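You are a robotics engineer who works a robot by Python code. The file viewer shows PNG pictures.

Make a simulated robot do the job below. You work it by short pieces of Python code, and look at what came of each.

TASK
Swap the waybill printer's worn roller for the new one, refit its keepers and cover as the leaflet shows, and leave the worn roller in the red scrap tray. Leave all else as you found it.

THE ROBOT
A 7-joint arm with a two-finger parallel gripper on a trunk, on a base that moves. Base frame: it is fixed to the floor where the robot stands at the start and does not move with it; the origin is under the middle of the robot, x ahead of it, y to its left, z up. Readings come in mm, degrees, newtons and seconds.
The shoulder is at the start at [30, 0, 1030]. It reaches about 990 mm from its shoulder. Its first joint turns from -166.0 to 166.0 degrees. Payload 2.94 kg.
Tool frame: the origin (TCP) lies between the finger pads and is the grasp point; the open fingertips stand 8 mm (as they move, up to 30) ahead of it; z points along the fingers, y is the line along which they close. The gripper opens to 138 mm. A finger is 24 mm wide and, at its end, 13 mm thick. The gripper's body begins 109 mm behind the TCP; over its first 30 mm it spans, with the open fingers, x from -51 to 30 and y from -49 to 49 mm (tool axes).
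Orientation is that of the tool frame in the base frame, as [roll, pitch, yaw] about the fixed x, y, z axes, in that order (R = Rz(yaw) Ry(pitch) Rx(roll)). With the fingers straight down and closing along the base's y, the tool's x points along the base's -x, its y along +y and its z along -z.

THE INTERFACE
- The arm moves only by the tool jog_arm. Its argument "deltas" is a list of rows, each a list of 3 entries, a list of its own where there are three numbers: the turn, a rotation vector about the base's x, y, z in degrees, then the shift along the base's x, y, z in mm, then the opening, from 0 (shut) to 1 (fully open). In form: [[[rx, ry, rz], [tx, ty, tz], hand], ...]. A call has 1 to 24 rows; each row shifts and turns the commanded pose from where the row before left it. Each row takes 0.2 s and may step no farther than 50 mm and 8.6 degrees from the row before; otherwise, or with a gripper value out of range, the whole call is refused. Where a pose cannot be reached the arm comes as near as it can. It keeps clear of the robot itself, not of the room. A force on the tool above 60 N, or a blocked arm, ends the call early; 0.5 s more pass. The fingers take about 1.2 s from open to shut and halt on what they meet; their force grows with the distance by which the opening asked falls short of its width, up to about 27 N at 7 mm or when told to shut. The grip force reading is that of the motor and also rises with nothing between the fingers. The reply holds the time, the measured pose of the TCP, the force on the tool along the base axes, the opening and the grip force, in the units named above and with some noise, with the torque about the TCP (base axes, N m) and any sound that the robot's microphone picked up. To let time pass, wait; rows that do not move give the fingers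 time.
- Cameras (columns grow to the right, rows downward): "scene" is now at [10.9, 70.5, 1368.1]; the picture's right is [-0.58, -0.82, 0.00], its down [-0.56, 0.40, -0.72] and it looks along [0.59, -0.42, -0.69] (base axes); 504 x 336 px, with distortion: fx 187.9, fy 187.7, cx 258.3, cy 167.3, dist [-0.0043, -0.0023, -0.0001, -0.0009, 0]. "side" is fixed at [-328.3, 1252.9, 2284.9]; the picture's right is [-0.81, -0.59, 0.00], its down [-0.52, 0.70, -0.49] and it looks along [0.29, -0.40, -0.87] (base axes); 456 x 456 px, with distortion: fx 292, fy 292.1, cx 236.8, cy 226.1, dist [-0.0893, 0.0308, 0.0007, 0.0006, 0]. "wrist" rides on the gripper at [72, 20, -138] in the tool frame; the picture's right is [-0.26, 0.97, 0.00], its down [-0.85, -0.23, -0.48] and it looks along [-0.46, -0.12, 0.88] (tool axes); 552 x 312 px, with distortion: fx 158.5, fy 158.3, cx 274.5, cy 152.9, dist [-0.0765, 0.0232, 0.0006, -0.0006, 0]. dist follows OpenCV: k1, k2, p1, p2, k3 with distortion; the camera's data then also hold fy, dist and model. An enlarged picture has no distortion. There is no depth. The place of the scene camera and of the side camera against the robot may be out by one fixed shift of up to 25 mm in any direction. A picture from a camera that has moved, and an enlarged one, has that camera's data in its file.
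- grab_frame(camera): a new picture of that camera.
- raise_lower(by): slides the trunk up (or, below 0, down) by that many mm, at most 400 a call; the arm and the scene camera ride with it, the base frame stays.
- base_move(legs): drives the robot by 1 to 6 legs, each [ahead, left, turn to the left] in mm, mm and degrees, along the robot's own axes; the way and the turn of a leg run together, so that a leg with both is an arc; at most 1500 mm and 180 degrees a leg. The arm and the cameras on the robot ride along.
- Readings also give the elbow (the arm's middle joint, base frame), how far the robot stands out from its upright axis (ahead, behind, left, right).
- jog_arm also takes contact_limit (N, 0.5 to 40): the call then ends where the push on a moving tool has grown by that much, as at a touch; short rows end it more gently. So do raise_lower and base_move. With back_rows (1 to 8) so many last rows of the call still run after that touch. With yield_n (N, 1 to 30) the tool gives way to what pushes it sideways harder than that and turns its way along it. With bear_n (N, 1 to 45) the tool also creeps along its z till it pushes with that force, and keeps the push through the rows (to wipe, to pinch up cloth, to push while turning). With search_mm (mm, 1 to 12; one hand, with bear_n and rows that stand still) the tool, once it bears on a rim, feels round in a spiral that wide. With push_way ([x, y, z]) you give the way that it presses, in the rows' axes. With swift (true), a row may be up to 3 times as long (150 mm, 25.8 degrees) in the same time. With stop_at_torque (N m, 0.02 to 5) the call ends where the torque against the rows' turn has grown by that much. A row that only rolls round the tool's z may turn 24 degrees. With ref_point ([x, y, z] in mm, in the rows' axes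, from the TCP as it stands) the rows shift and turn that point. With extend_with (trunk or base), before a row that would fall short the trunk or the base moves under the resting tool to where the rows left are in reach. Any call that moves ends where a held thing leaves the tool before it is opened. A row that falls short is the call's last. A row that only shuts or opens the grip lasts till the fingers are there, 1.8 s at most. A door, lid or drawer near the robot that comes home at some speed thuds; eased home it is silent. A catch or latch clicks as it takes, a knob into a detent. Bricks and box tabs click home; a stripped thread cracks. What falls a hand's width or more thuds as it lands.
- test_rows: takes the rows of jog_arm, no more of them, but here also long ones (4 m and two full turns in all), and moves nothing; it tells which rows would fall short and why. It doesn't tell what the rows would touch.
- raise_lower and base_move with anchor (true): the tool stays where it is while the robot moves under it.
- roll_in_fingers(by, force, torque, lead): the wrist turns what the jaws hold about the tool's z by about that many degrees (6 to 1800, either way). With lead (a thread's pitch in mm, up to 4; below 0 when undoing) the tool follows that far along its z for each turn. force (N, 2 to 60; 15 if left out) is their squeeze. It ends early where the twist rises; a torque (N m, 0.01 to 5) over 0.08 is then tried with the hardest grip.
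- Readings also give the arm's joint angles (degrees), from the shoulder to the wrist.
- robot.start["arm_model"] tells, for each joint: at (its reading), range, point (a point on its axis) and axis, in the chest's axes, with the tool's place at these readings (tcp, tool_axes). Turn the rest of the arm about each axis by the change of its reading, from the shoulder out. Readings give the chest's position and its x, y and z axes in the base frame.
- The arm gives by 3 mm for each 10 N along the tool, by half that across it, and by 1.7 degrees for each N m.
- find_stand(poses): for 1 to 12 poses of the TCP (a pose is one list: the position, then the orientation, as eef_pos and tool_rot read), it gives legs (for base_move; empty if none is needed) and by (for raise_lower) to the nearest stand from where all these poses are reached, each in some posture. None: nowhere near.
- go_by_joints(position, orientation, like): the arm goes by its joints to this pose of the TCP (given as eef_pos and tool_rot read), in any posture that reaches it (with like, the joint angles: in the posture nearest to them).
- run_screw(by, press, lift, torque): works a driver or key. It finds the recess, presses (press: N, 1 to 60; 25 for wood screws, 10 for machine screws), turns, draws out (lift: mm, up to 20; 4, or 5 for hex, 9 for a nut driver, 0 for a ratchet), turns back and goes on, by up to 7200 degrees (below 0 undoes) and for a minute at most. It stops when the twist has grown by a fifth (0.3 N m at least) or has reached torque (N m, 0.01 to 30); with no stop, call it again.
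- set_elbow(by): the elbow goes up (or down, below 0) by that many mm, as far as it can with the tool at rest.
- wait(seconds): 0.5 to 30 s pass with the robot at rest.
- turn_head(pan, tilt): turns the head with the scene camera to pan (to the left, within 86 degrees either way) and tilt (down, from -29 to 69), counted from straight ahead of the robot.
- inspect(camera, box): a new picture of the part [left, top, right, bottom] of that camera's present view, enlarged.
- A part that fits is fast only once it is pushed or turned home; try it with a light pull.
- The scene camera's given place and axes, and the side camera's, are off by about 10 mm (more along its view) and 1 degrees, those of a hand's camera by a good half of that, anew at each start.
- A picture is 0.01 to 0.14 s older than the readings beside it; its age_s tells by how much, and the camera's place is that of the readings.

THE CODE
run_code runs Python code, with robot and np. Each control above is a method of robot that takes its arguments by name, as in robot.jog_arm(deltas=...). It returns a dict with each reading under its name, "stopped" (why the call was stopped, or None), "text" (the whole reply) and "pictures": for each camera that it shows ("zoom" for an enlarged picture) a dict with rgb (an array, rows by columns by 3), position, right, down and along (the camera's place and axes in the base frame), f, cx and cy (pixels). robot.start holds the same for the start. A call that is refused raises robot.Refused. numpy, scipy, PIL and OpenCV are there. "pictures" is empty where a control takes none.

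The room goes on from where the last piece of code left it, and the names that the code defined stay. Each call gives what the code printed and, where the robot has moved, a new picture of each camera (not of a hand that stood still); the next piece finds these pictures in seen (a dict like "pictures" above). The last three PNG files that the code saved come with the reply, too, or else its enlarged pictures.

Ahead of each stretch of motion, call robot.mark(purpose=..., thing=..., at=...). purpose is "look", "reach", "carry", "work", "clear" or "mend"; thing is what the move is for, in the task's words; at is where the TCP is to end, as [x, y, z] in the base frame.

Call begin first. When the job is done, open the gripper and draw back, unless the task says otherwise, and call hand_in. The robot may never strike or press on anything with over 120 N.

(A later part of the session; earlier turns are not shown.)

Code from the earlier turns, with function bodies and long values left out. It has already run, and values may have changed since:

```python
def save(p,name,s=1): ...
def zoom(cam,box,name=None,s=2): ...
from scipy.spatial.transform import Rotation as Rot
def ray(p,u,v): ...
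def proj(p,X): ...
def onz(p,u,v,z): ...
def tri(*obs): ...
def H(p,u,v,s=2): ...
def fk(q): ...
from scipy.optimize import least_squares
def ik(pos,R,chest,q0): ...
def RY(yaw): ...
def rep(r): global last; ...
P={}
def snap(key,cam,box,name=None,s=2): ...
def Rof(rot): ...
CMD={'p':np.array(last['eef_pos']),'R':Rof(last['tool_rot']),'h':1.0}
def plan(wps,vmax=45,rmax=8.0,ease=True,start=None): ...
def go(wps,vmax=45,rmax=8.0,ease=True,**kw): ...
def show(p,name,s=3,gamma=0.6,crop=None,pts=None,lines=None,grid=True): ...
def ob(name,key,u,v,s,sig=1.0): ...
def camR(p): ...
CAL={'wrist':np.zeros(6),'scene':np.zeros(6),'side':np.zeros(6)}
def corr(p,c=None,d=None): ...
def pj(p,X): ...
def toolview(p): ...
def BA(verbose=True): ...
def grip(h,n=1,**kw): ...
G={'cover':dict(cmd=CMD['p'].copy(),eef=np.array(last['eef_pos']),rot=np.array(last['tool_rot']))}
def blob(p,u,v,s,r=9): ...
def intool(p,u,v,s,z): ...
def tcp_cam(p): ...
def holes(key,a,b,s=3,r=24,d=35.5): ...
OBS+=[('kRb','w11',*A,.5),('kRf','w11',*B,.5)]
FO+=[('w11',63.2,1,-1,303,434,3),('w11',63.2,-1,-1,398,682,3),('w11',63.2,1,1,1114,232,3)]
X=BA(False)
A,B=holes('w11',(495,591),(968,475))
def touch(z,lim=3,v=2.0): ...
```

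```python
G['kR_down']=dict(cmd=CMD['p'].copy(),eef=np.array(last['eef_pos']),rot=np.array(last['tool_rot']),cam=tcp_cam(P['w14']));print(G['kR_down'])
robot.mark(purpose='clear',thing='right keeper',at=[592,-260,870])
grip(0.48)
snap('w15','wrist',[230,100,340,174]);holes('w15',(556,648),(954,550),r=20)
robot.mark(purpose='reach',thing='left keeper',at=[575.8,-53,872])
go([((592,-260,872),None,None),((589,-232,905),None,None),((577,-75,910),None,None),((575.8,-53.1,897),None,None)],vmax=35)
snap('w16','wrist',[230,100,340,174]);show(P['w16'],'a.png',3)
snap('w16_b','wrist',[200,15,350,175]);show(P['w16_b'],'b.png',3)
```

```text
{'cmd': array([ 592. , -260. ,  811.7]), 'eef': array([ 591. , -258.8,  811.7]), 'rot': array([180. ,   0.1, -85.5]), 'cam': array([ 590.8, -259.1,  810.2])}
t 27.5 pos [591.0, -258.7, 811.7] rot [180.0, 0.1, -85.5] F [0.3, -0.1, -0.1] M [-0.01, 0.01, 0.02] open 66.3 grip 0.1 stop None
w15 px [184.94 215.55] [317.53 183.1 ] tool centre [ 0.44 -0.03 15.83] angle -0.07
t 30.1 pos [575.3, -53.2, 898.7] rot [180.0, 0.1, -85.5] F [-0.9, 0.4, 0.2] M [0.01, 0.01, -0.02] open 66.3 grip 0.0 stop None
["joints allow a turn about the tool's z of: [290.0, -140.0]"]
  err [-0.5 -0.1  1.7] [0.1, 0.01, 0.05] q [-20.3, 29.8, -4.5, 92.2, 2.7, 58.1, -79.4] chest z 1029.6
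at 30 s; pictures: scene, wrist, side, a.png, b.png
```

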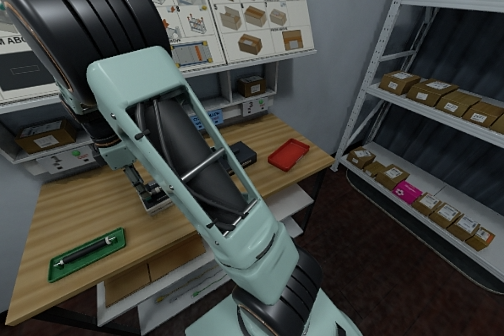

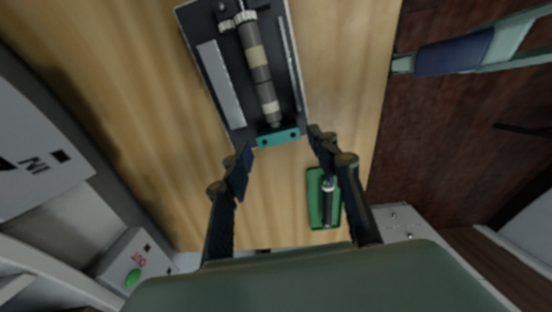

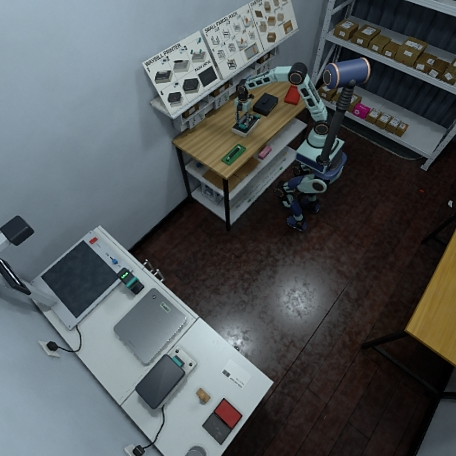

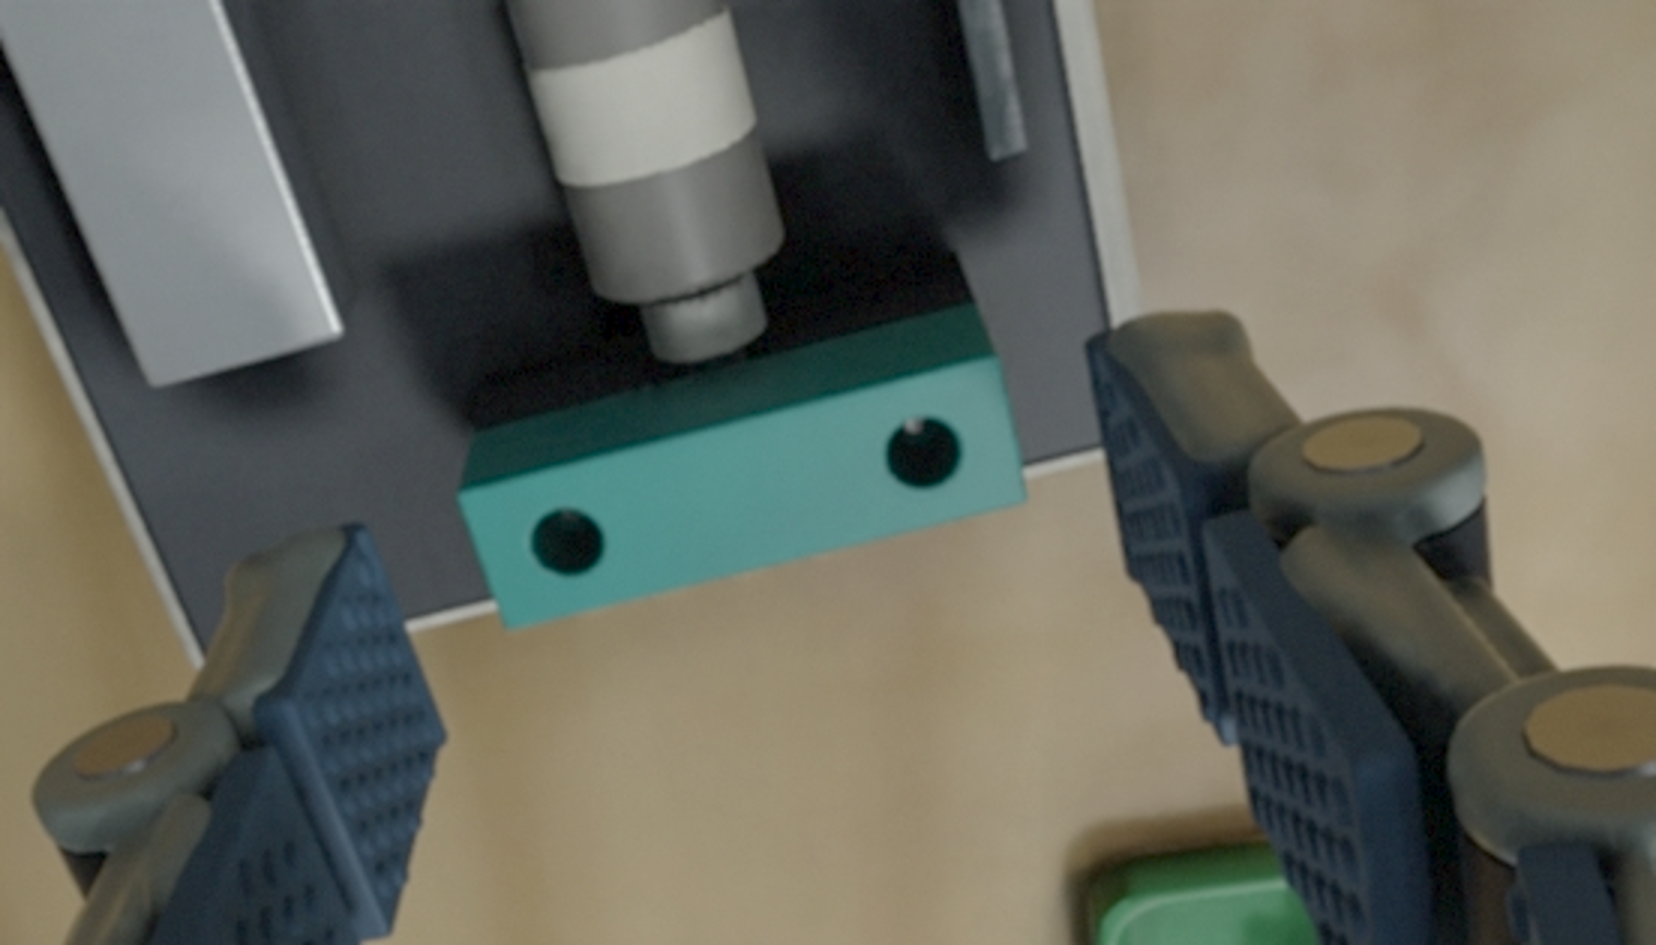

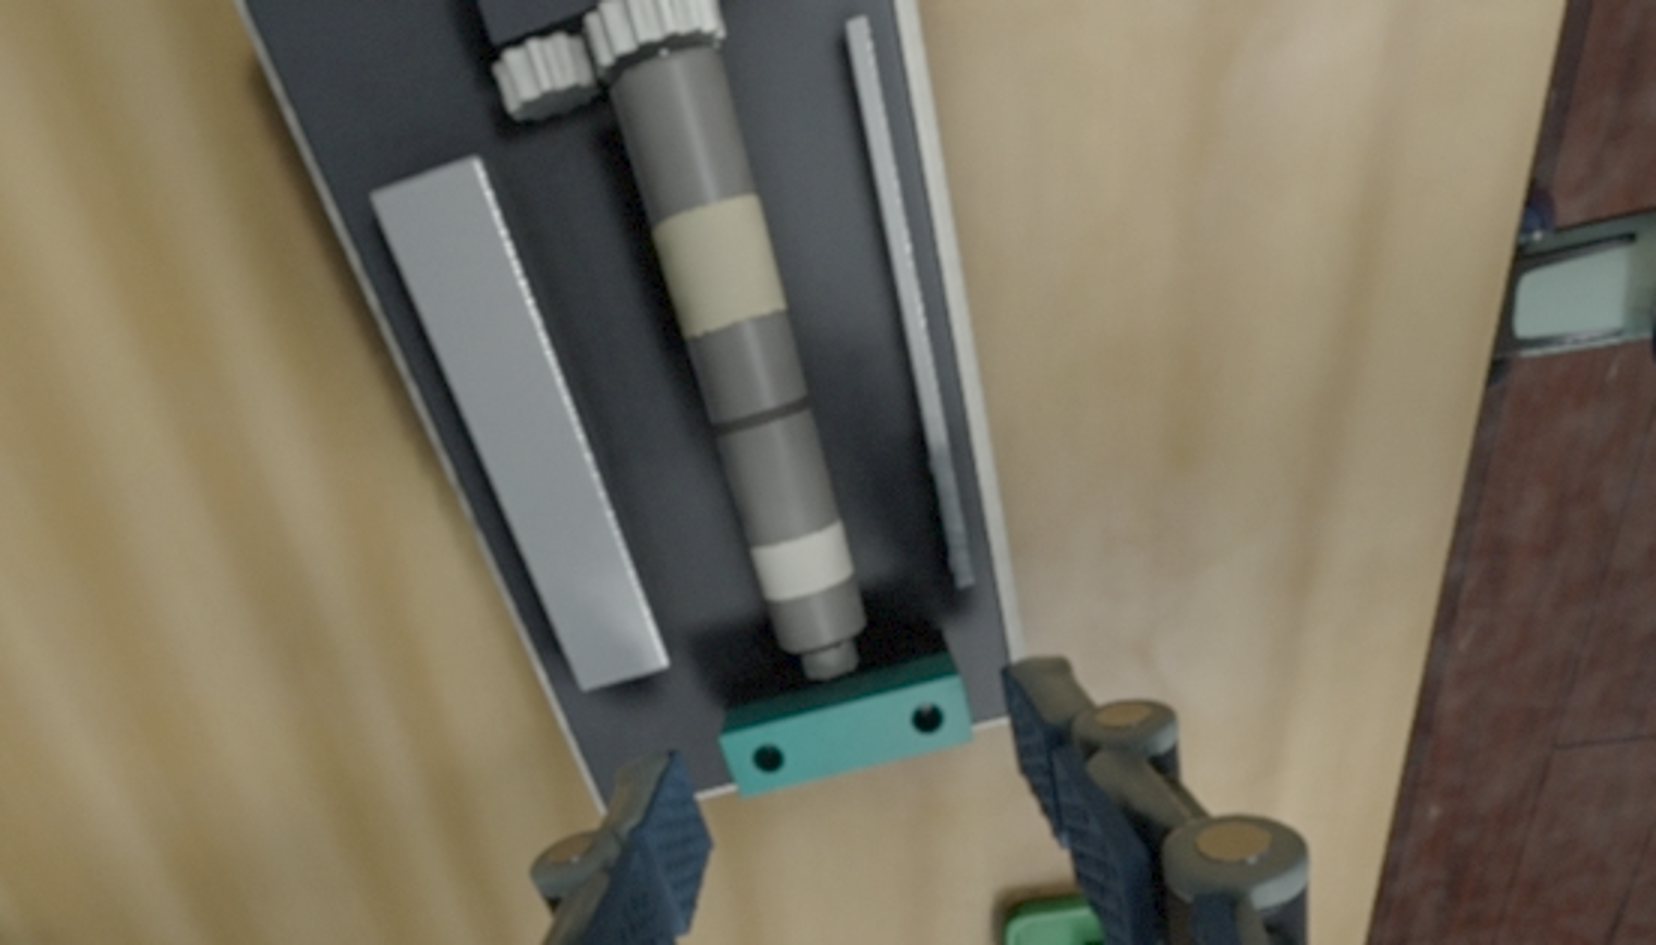

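```python
A,B=holes('w16',(568,542),(923,452),r=18)
print([intool(P['w16'],u,v,3,40.5) for u,v in [(460,492),(996,353),(1027,499),(507,630)]])
snap('w16_g','wrist',[195,0,290,54]);show(P['w16_g'],'a.png',3)
snap('w16_ro','wrist',[285,165,390,232]);show(P['w16_ro'],'b.png',3)
print(tcp_cam(P['w16']))
```

```text
w16 px [188.82 180.35] [307.47 150.86] tool centre [ 0.15 -0.33 38.54] angle -0.25
[array([  7.3, -27. ,  40.5]), array([ 7.4, 26.2, 40.5]), array([-8.1, 26.2, 40.5]), array([ -8.3, -27.2,  40.5])]
[575.5 -50.5 897.3]
at 30 s; pictures: a.png, b.png
```

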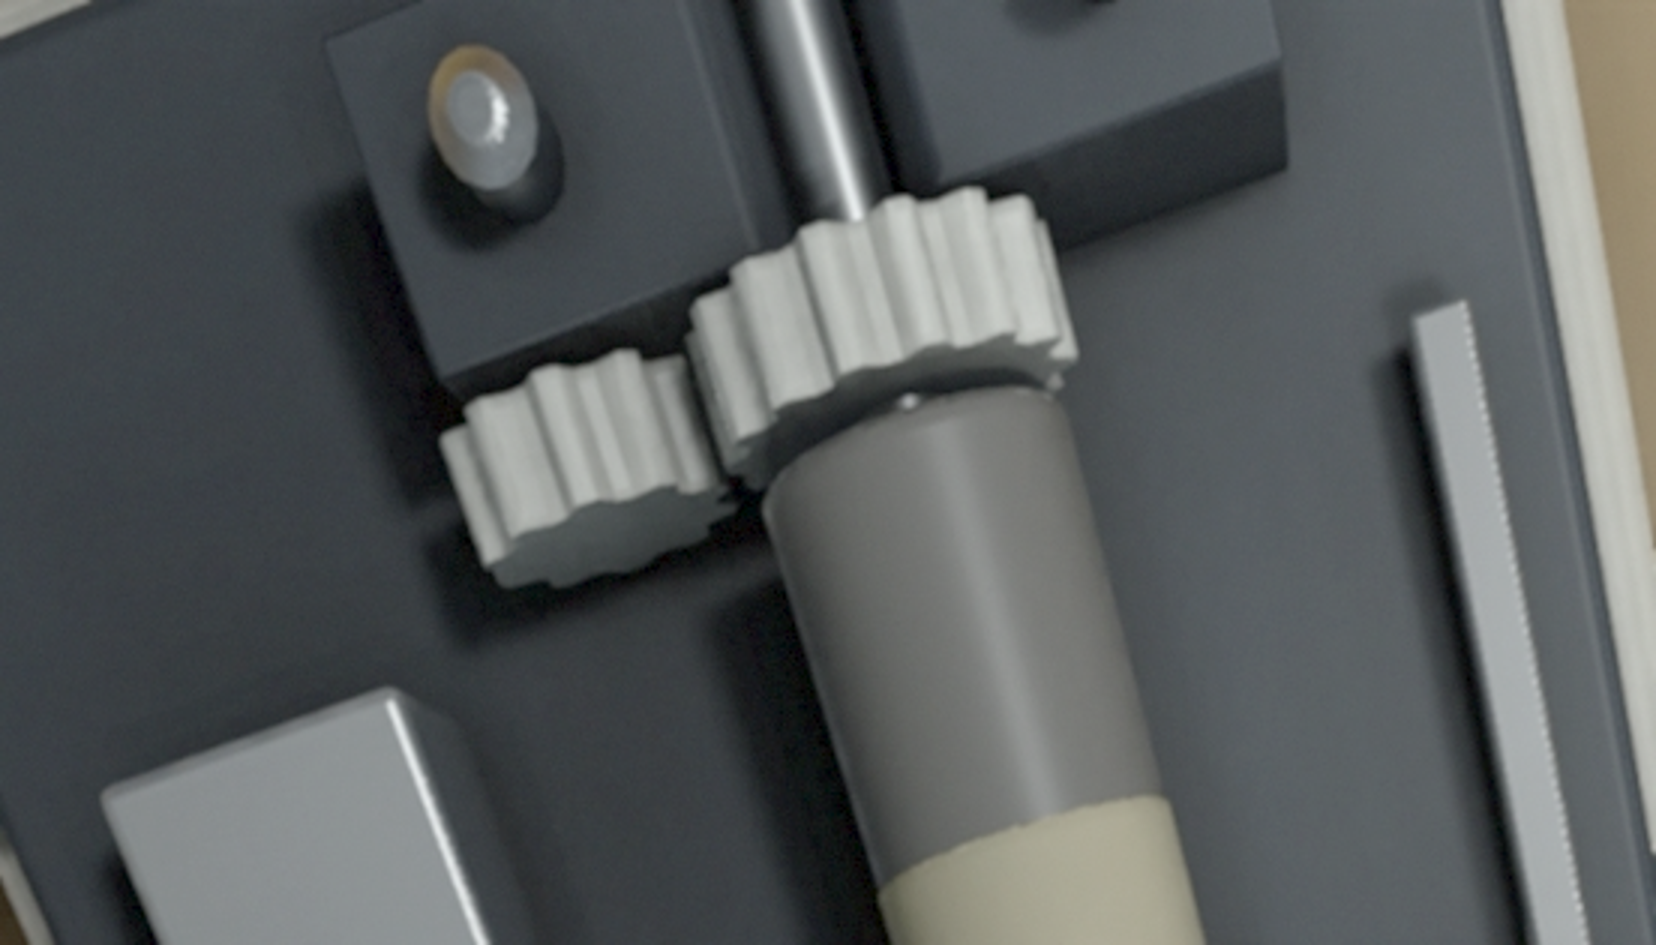

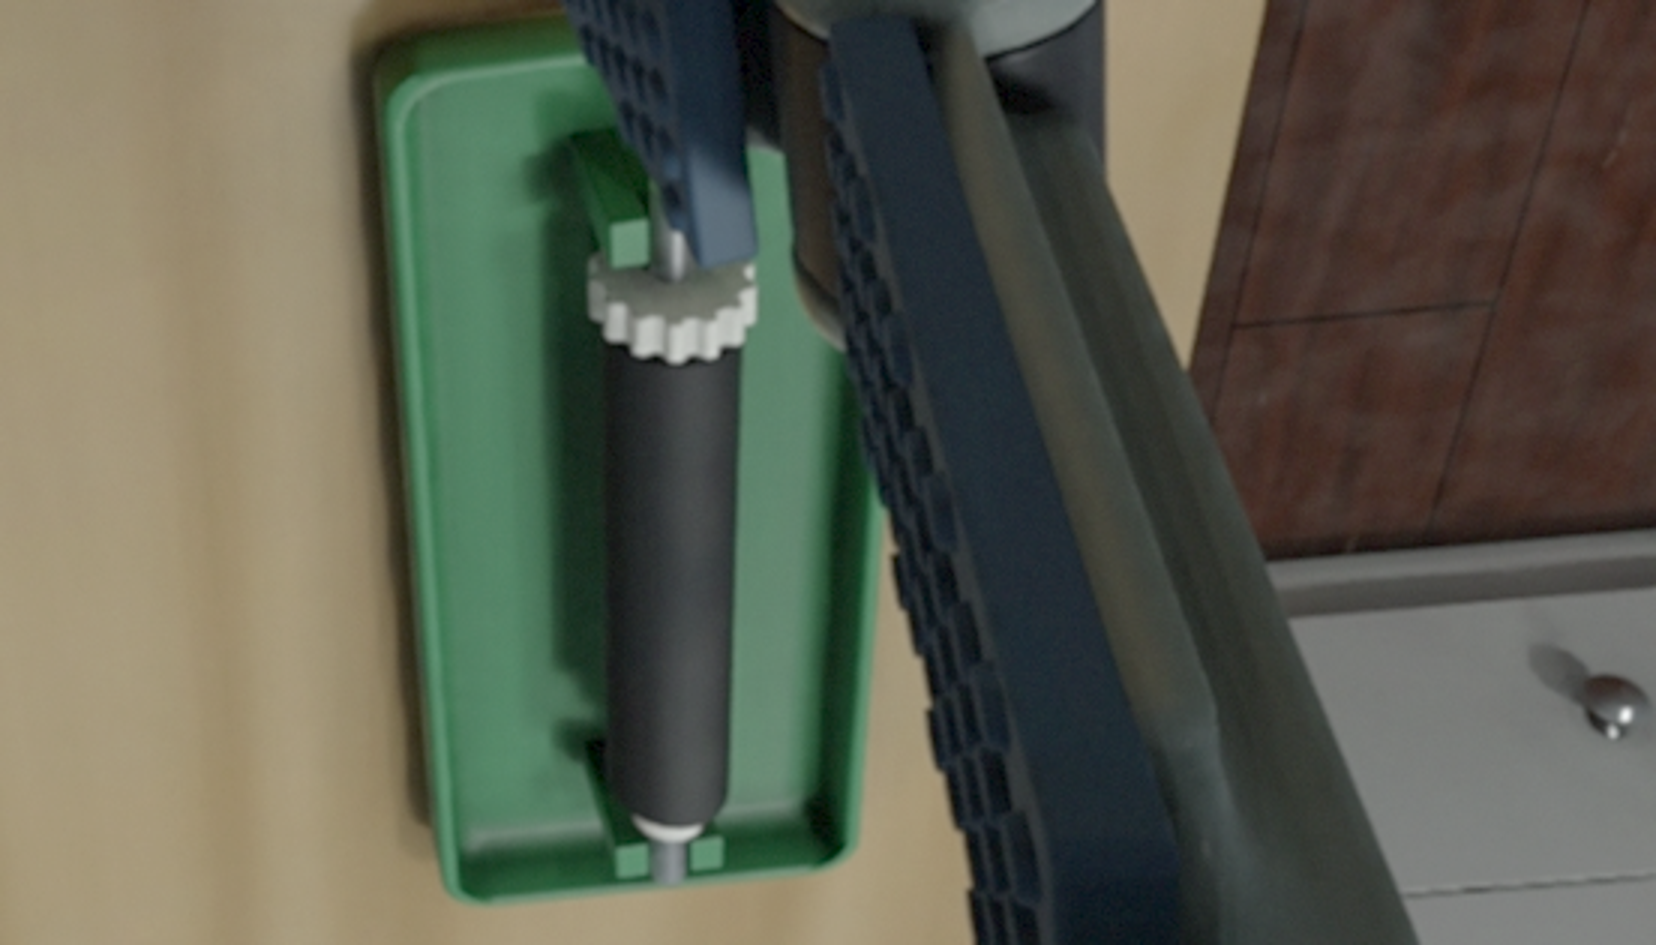

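```python
go([((576.1,-53.1,873.2),None,0.45)],vmax=12)
r=grip(0.0)
snap('w17','wrist',[230,112,340,174]);holes('w17',(500,590),(975,472));show(P['w17'],'c.png',3)
G['kL']=dict(cmd=CMD['p'].copy(),eef=np.array(last['eef_pos']),rot=np.array(last['tool_rot']),cam=tcp_cam(P['w17']));print(G['kL'])
robot.mark(purpose='work',thing='left keeper',at=(CMD['p']+[0,0,20]).tolist())
go([(CMD['p']+[0,0,20],None,None)],vmax=4)
snap('w18','wrist',[230,100,340,174]);show(P['w18'],'a.png',3);holes('w18',(556,648),(954,550),r=20)
snap('s18','side',[212,82,288,158]);show(P['s18'],'b.png',2)
```

```text
t 31.2 pos [574.6, -53.1, 871.7] rot [180.0, 0.1, -85.5] F [0.0, 0.2, 0.2] M [-0.01, 0.0, 0.01] open 62.7 grip 0.0 stop None
["joints allow a turn about the tool's z of: [290.0, -140.0]"]
  err [-1.5  0.  -1.5] [0.1, 0.01, 0.05] q [-19.9, 31.7, -4.2, 93.7, 2.8, 54.6, -79.6] chest z 1029.6
t 32.3 pos [575.0, -53.0, 871.9] rot [-179.9, 0.1, -85.5] F [0.8, -0.6, 0.6] M [-0.01, 0.02, -0.02] open 54.0 grip 26.5 stop None
w17 px [169.65 207.73] [328.29 169.24] tool centre [-1.37 -0.11 13.53] angle -0.08
{'cmd': array([576.1, -53.1, 873.2]), 'eef': array([575. , -53. , 871.9]), 'rot': array([-179.9,    0.1,  -85.5]), 'cam': array([574.1, -54.4, 870.9])}
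t 34.0 pos [576.4, -52.2, 891.9] rot [-179.8, 0.2, -85.5] F [0.4, -0.3, 0.4] M [-0.05, -0.04, 0.01] open 54.0 grip 26.6 stop None
["joints allow a turn about the tool's z of: [290.0, -140.0]", 'heard: pop']
  err [ 0.3  0.9 -1.3] [0.21, -0.18, 0.05] q [-20.0, 30.4, -4.1, 92.3, 2.5, 57.2, -79.3] chest z 1029.6
w18 px [186.31 225.46] [319.85 193.12] tool centre [-1.37 -0.08 13.59] angle -0.11
at 34 s; pictures: scene, wrist, side, c.png, a.png, b.png
```

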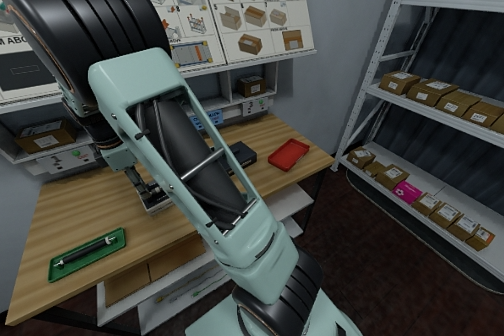

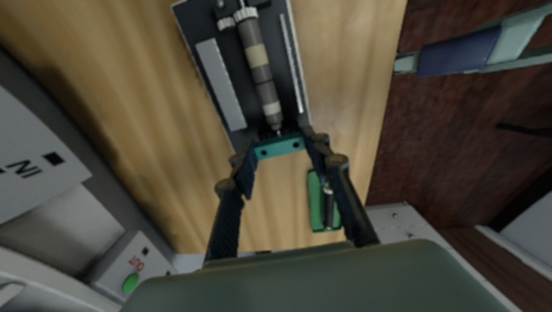

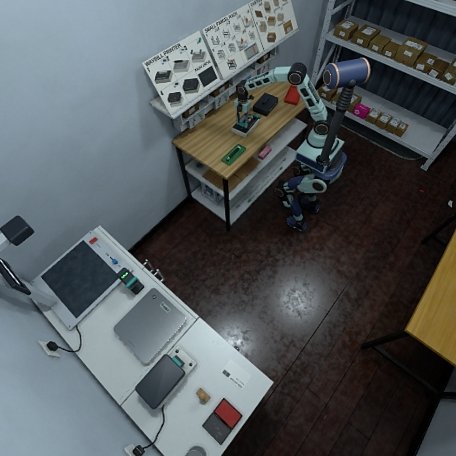

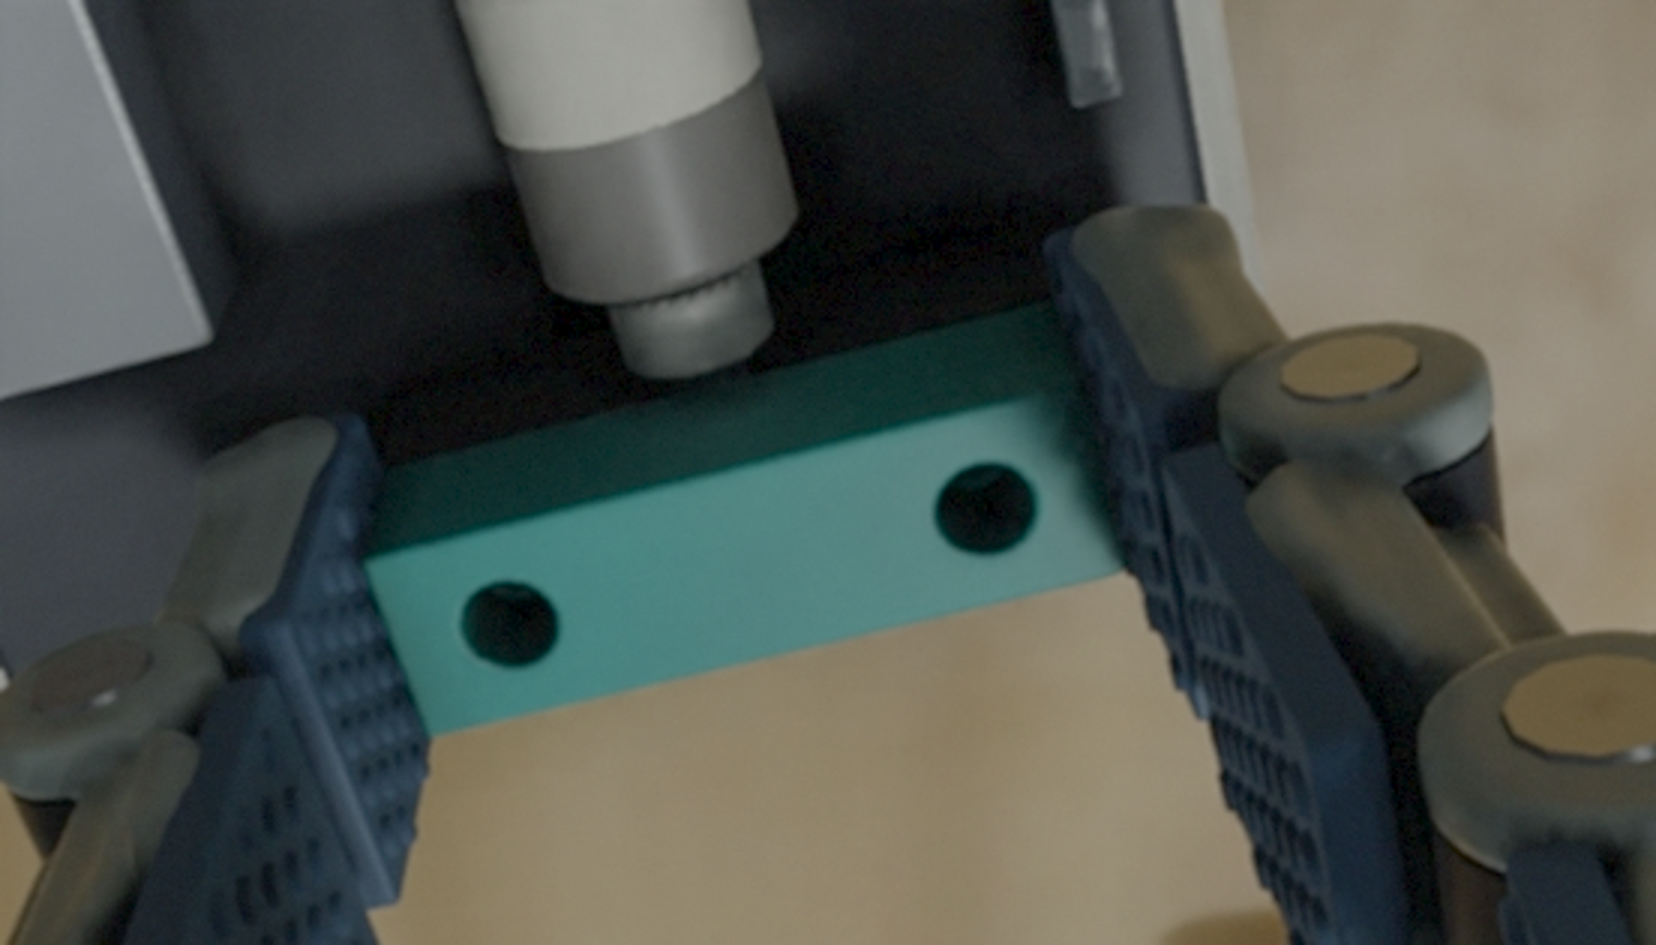

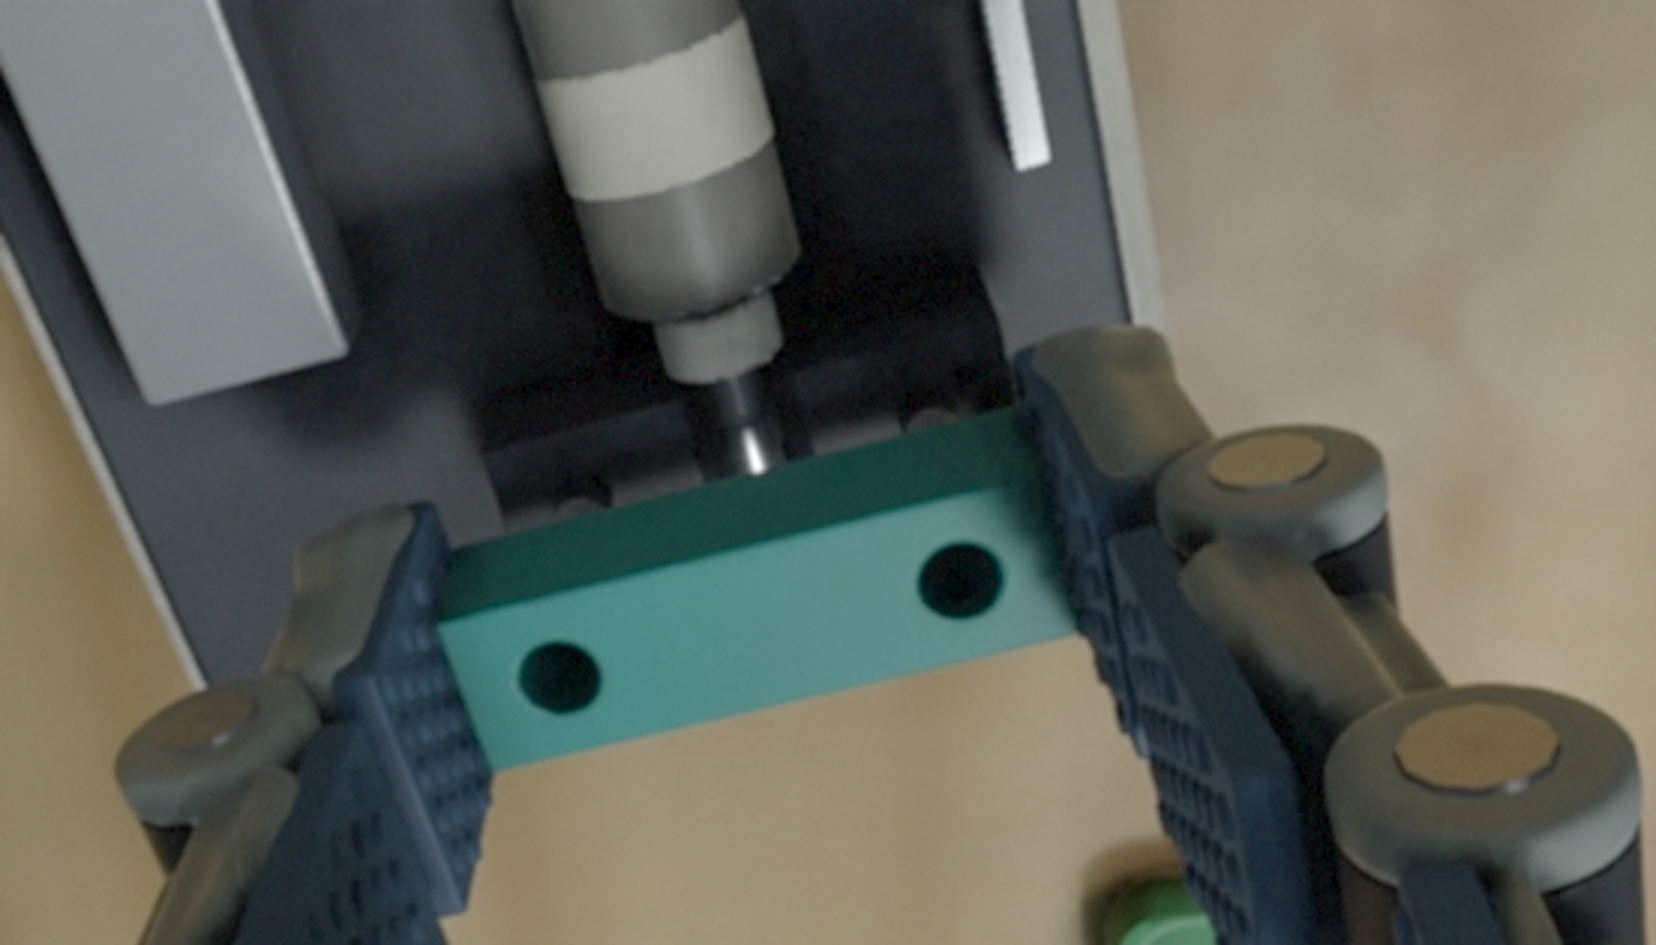

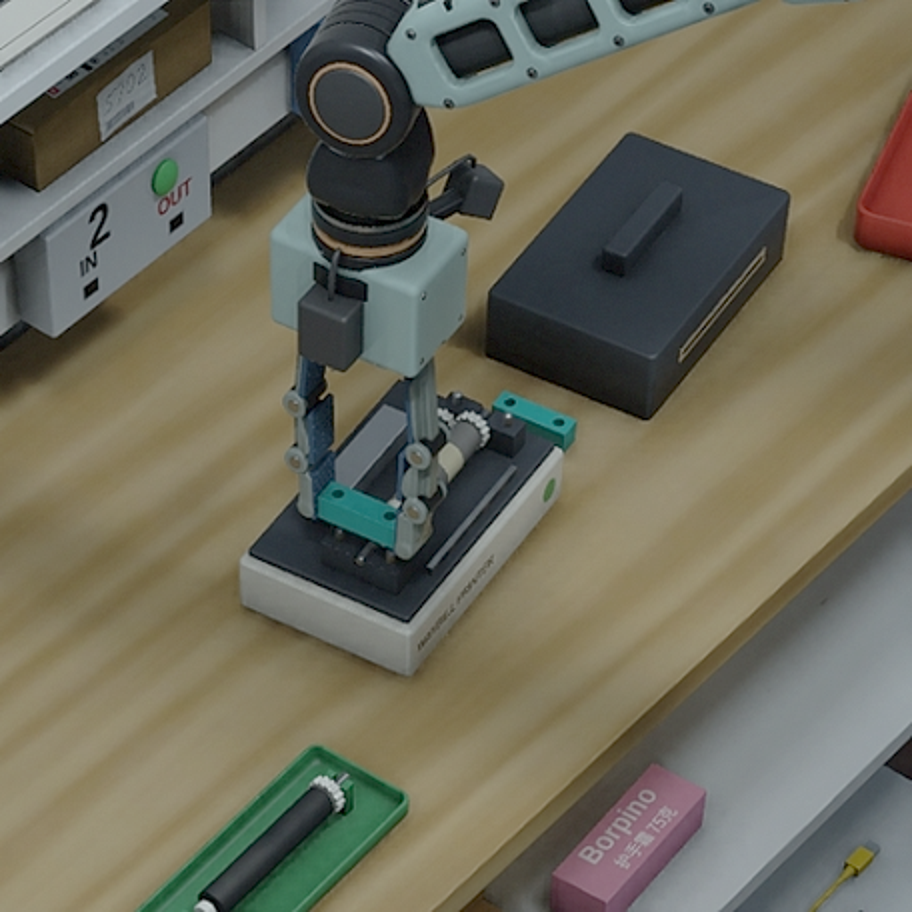

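```python
robot.mark(purpose='carry',thing='left keeper',at=[600,15,810])
go([((580,-40,899),None,None),((597,6,890),None,None),((600,15,860),None,None),((600,15,817),None,None)],vmax=25)
r=touch(801)
snap('w19','wrist',[230,100,340,174]);holes('w19',(560,678),(960,580),r=20)
G['kL_down']=dict(cmd=CMD['p'].copy(),eef=np.array(last['eef_pos']),rot=np.array(last['tool_rot']),cam=tcp_cam(P['w19']));print(G['kL_down'])
snap('s19','side',[212,82,288,158]);show(P['s19'],'b.png',2)
snap('w19_b','wrist',[200,0,350,110]);show(P['w19_b'],'a.png',3)
```

```text
t 35.8 pos [599.0, 16.8, 814.4] rot [-179.9, 0.2, -85.5] F [0.3, -0.1, -0.2] M [0.03, 0.01, 0.0] open 54.0 grip 27.2 stop None
["joints allow a turn about the tool's z of: [280.0, -140.0]"]
  err [-1.   1.8 -2.6] [0.21, -0.08, 0.05] q [-24.4, 42.8, -2.1, 84.4, 1.9, 52.7, -72.7] chest z 1029.6
t 37.6 pos [599.8, 15.8, 809.3] rot [-179.9, 0.2, -85.5] F [-0.7, 0.4, -0.2] M [0.0, 0.03, 0.0] open 54.0 grip 26.7 stop stopped in row 6: the force on the tool changed by as much as was asked; the commanded pose now lies on the row's line, as far along as the tool got
t: 37.6
eef_pos: [599.8, 15.8, 809.3]
tool_rot: [-179.9, 0.2, -85.5]
wrist_force: [-0.7, 0.4, -0.2]
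moment: [0.0, 0.03, 0.0]
opening: 54.0
grip_force: 26.7
joint angles: [-25.1, 43.1, -3.5, 84.7, 3.1, 52.2, -73.7]
elbow: [323.6, -93.3, 1268.8]
joints allow a turn about the tool's z of: [280.0, -140.0]
trunk travel left (down, up): [-249.0, 204.0]
robot x, y, heading: [42.3, -207.8, 0.0]
stands out: [604.0, 283.0, 283.0, 283.0]
chest position: [44.4, -206.7, 1029.6]
chest axes: [[1.0, 0.0017, 0.0], [-0.0017, 1.0, 0.0], [0.0, 0.0, 1.0]]
head pan, tilt: [-35.4, 43.6]
stopped in row 6: the force on the tool changed by as much as was asked; the commanded pose now lies on the row's line, as far along as the tool got
  err [0. 0. 0.] [0.21, -0.08, 0.05] q [-25.1, 43.1, -3.5, 84.7, 3.1, 52.2, -73.7] chest z 1029.6
w19 px [186.28 225.46] [320.31 192.72] tool centre [-1.02  0.05 12.98] angle 0.02
{'cmd': array([600. ,  15. , 809.3]), 'eef': array([599.8,  15.8, 809.3]), 'rot': array([-179.9,    0.2,  -85.5]), 'cam': array([597.6,  16.1, 808.6])}
at 38 s; pictures: scene, wrist, side, b.png, a.png
```

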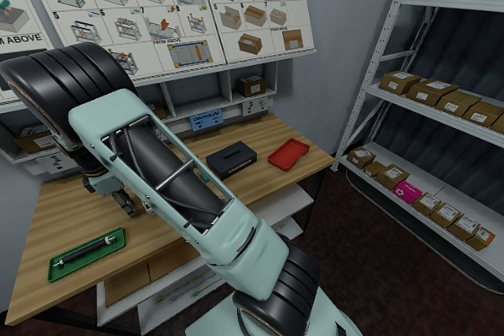

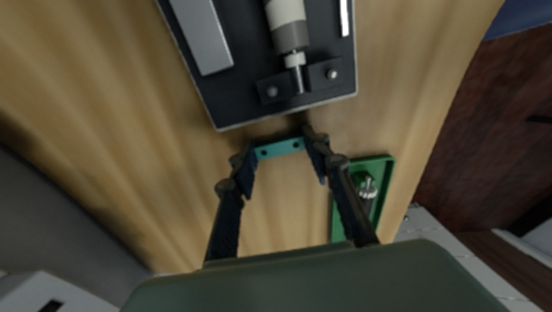

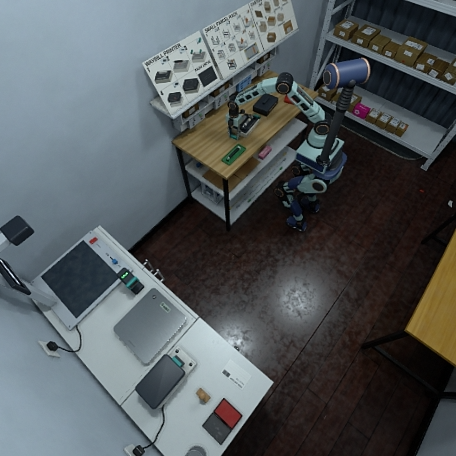

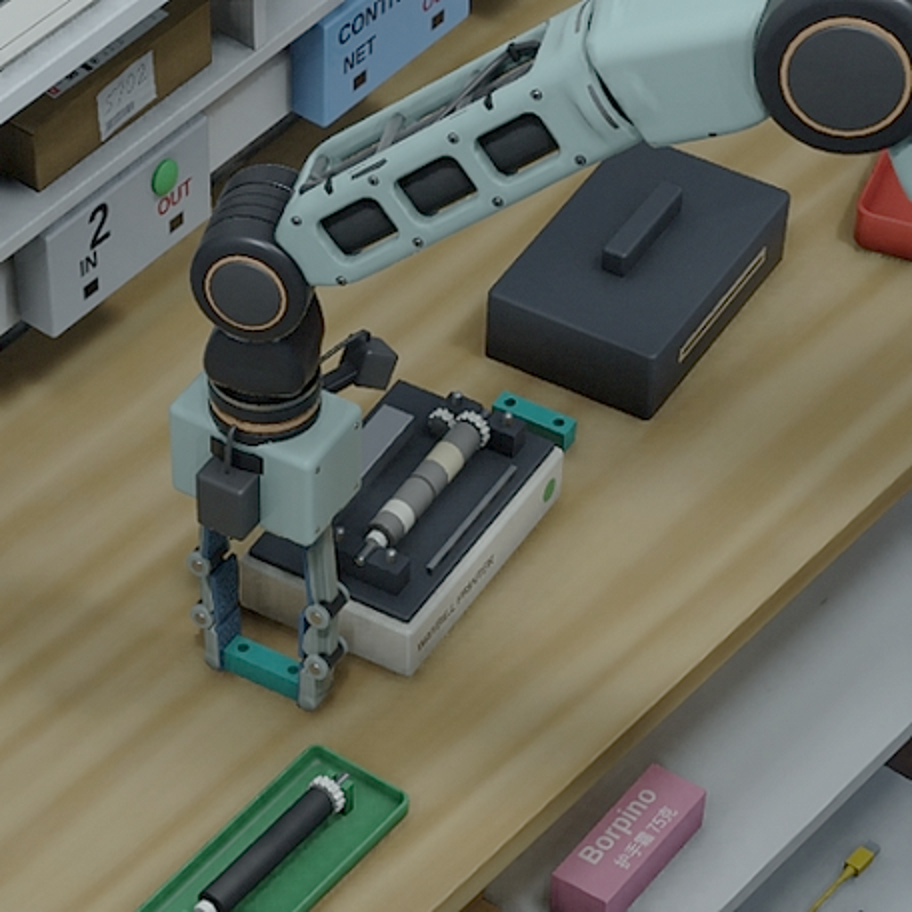

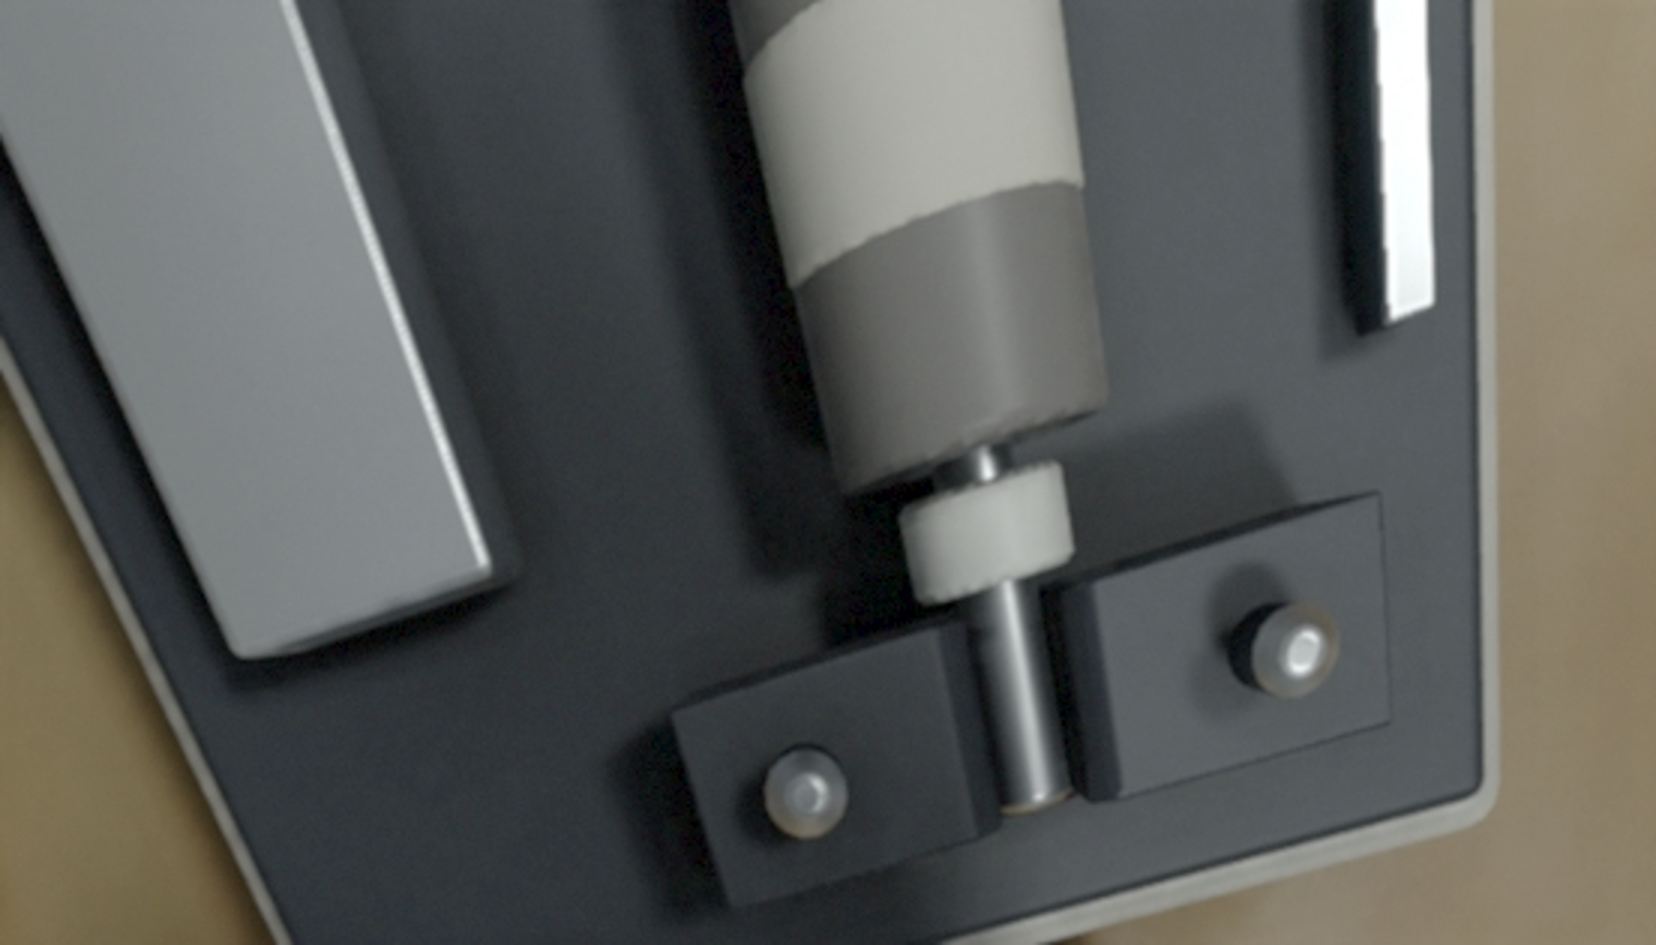

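```python
for n,a,b,c in [('headFL',(343,332),(489,569),(797,767)),('headBL',(155,388),(238,660),(719,783)),('barLb',(993,160),(1388,324),(1055,700))]:
    ob(n,'w16',*a,3,.7);ob(n,'w19_b',*b,3,1.0);ob(n,'w10',*c,3,.7)
ob('headFR','w10',680,441,3,.7);ob('headFR','w16_g',392,690,3,1);ob('headFR','c7',944,293,3);ob('headFL','c7',519,497,3)
ob('pinLb','w19_b',805,796,3,.7);ob('pinLb','s19',339,530,2);ob('pinLf','w19_b',1302,651,3,.7);ob('pinLf','s19',391,552,2)
ob('pinRb','w16_g',475,108,3,.7);ob('pinRb','s19',457,395,2)
ob('deckFR','w10',993,146,3);ob('deckBR','w10',478,290,3);ob('deckFL','w10',1101,773,3);ob('deckBL','w10',719,850,3)
ob('deckFL','w19_b',1484,793,3,1.5);ob('deckFR','w13',1077,104,3,1.5);ob('deckBR','w13',64,383,3,1.5);ob('deckFL','c7',477,864,3,1.5);ob('deckFR','c7',1266,447,3,1.5);ob('deckBL','c7',313,538,3,1.5);ob('deckBR','c7',1059,185,3,1.5)
ob('oR','w13',716,383,3,1);ob('oR','w11',698,350,3,2)
ob('oL','w19_b',1036,800,3,2);ob('oL','s19',360,561,2)
OBS+=[('kLb','w16',*A,.5),('kLf','w16',*B,.5)]
import inspect as _i
src_prior=np.array([.8,.8,.8,.1,.1,.1])
def BA(verbose=True):
    names=sorted({o[0] for o in OBS});grp=sorted({o[1].split('_')[0] for o in OBS if o[1][0] in 'wc'})
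    ops=sorted({f[1] for f in FO})
    X0=[tri(*[(corr(P[o[1]]),o[2],o[3]) for o in OBS if o[0]==n])[0] for n in names]
    x0=np.r_[CAL['wrist'],CAL['scene'],CAL['side'],12,0,np.full(len(ops),25.),np.zeros(6*len(grp)),np.ravel(X0)]
    i1=20+len(ops);i2=i1+6*len(grp)
    def base(k):
        p=P[k]
        if p['cam']!='wrist': return p
        q=dict(p);q['position']=p['position']+0.5*(p['eef']-tcp_cam(p));return q
    Bv={k:base(k) for k in {o[1] for o in OBS}}
    def f(x):
        C={'wrist':x[:6],'scene':x[6:12],'side':x[12:18]};D=dict(zip(grp,x[i1:i2].reshape(-1,6)));X=dict(zip(names,x[i2:].reshape(-1,3)))
        V={k:corr(Bv[k],C[P[k]['cam']],D.get(k.split('_')[0])) for k in Bv}
        res=[(pj(V[k],X[n])[0]-(u,v))/sg for n,k,u,v,sg in OBS]
        for k,op,sx,sy,u,v,s in FO:
            res.append((pj(corr(toolview(P[k]),C['wrist']),[sx*x[18],sy*(op/2+x[19]),x[20+ops.index(op)]])[0]-((u+.5)/s-.5,(v+.5)/s-.5))/1.5)
        pr=[x[:3]/4,x[3:6]/.5,x[6:9]/20,x[9:12]/1,x[12:15]/20,x[15:18]/1,[(x[18]-11.5)/.7,x[19]/.7,(x[20+ops.index(137.9)]-8)/1]]
        for g in grp: pr.append(D[g]/np.array([1,1,1,.15,.15,.15] if g in('w0','c0') else src_prior))
        return np.concatenate(res+pr)
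    s=least_squares(f,x0,loss='soft_l1',f_scale=1.5,max_nfev=25);x=s.x
    CAL.update({'wrist':x[:6],'scene':x[6:12],'side':x[12:18]})
    global DV; DV=dict(zip(grp,x[i1:i2].reshape(-1,6)))
    sd=np.sqrt(np.diag(np.linalg.inv(s.jac.T@s.jac)))
    X=dict(zip(names,x[i2:].reshape(-1,3)))
    with np.printoptions(precision=2):
        print(CAL,'sd wrist',sd[:6]);print('halfw,dy',x[18:20],'tip z',dict(zip(ops,x[20:i1].round(1).tolist())),'cost',s.cost,len(s.fun))
    for j,o in enumerate(OBS):
        if np.abs(s.fun[2*j:2*j+2]).max()>2.5: print('bad',o[:2],s.fun[2*j:2*j+2])
    return X
X=BA()
C0=np.mean([X[k] for k in('kRb','kRf','kLb','kLf')],0);v=X['kLb']+X['kLf']-X['kRb']-X['kRf'];yawP=np.degrees(np.arctan2(-v[0],v[1]));print(C0,yawP)
RP=Rot.from_euler('z',yawP,degrees=True).as_matrix()
for k in X:
    if k[:2] in('kR','kL','he','ba','pi','de','oR','oL','hF','hB') or k.endswith('top'): print(k,X[k],RP.T@(X[k]-[C0[0],C0[1],0]))
```

```text
{'wrist': array([-5.73, -2.53, -0.04,  0.4 , -0.02, -0.08]), 'scene': array([13.88, 20.88, -9.94,  0.61, -0.12,  0.07]), 'side': array([ 7.09, 16.09, -1.76,  0.17,  0.11, -0.14])} sd wrist [0.63 0.74 1.3  0.15 0.19 0.14]
halfw,dy [11.75 -0.1 ] tip z {45.3: 28.3, 63.2: 27.9, 68.8: 27.1, 89.3: 23.8, 137.9: 7.9} cost 25.217652066289347 417
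[ 581.1 -121.3  857.6] 4.6111712859321266
BLtop [648.5 -21.9 866.6] [ 75.2  93.7 866.6]
BRtop [ 663.8 -209.2  866.4] [ 75.4 -94.3 866.4]
FLtop [528.2 -32.8 867. ] [-45.6  92.5 867. ]
FRtop [ 542.8 -218.8  868.5] [-45.9 -94.1 868.5]
barLb [544.9 -72.2 830.1] [-32.1  51.9 830.1]
deckBL [645.3 -25.6 822.1] [ 71.7  90.2 822.1]
deckBR [ 659.1 -205.2  823.3] [ 71.  -89.9 823.3]
deckFL [531.9 -35.4 821.7] [-42.1  89.6 821.7]
deckFR [ 546.2 -214.4  821.4] [-42.2 -90.  821.4]
hBL [600.  -80.2 883.5] [ 22.1  39.5 883.5]
hBR [ 607.  -157.6  881.6] [ 22.9 -38.3 881.6]
hFL [585.1 -82.7 884.4] [  7.1  38.2 884.4]
hFR [ 590.4 -159.6  884.8] [  6.2 -38.9 884.8]
headBL [635.4 -66.7 837.2] [ 58.6  50.1 837.2]
headFL [614.1 -69.  837.4] [ 37.2  49.5 837.4]
headFR [ 622.2 -167.7  837.3] [ 37.3 -49.5 837.3]
kLb [593.3 -50.1 857.5] [ 17.9  70.  857.5]
kLf [557.5 -52.9 857.3] [-17.9  70.1 857.3]
kRb [ 604.5 -189.7  857.7] [ 17.9 -70.  857.7]
kRf [ 568.8 -192.6  857.8] [-17.9 -70.1 857.8]
oL [575.1 -44.9 837.4] [  0.2  76.6 837.4]
oR [ 588.2 -193.3  826.7] [  1.3 -72.3 826.7]
pinLb [593.3 -50.  847.8] [ 18.   70.1 847.8]
pinLf [557.2 -53.  848. ] [-18.3  70.  848. ]
pinRb [ 604.8 -190.1  847.3] [ 18.1 -70.5 847.3]
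slotL_top [529.3 -67.9 849.9] [-47.3  57.4 849.9]
slotR_top [ 537.9 -183.1  850.5] [-48.  -58.1 850.5]
at 38 s; pictures: none, as the robot has not moved
```

```python
robot.mark(purpose='clear',thing='left keeper',at=[600,15,870])
grip(0.48)
snap('w20','wrist',[230,100,340,174]);holes('w20',(560,678),(960,580),r=20)
robot.mark(purpose='reach',thing='worn roller',at=[581,-121.3,856])
go([((600,15,868),None,None),((596,-12,898),274.6,0.42),((583,-103,900),None,0.24),((581.1,-121.3,886),None,0.22)],vmax=35)
snap('w21','wrist',[215,60,345,200]);show(P['w21'],'a.png',3)
snap('w21_R','wrist',[225,62,305,114]);show(P['w21_R'],'b.png',3)
snap('w21_L','wrist',[245,145,325,197]);show(P['w21_L'],'c.png',3)
```

```text
t 38.5 pos [599.8, 15.8, 809.3] rot [-179.9, 0.2, -85.5] F [-0.2, 0.1, -0.7] M [-0.01, 0.03, 0.01] open 65.9 grip 0.0 stop None
w20 px [186.53 224.04] [319.64 191.83] tool centre [-0.93  0.06 13.92] angle 0.03
t 41.0 pos [580.6, -121.3, 883.3] rot [-179.9, 0.3, -85.4] F [0.7, 0.0, 0.4] M [-0.01, 0.02, 0.01] open 30.2 grip 0.1 stop None
["joints allow a turn about the tool's z of: [300.0, -130.0]"]
  err [-0.5  0.  -2.7] [0.31, -0.08, -0.0] q [-12.3, 29.4, -3.9, 95.4, 2.6, 55.2, -87.1] chest z 1029.6
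at 41 s; pictures: scene, wrist, side, a.png, b.png, c.png
```

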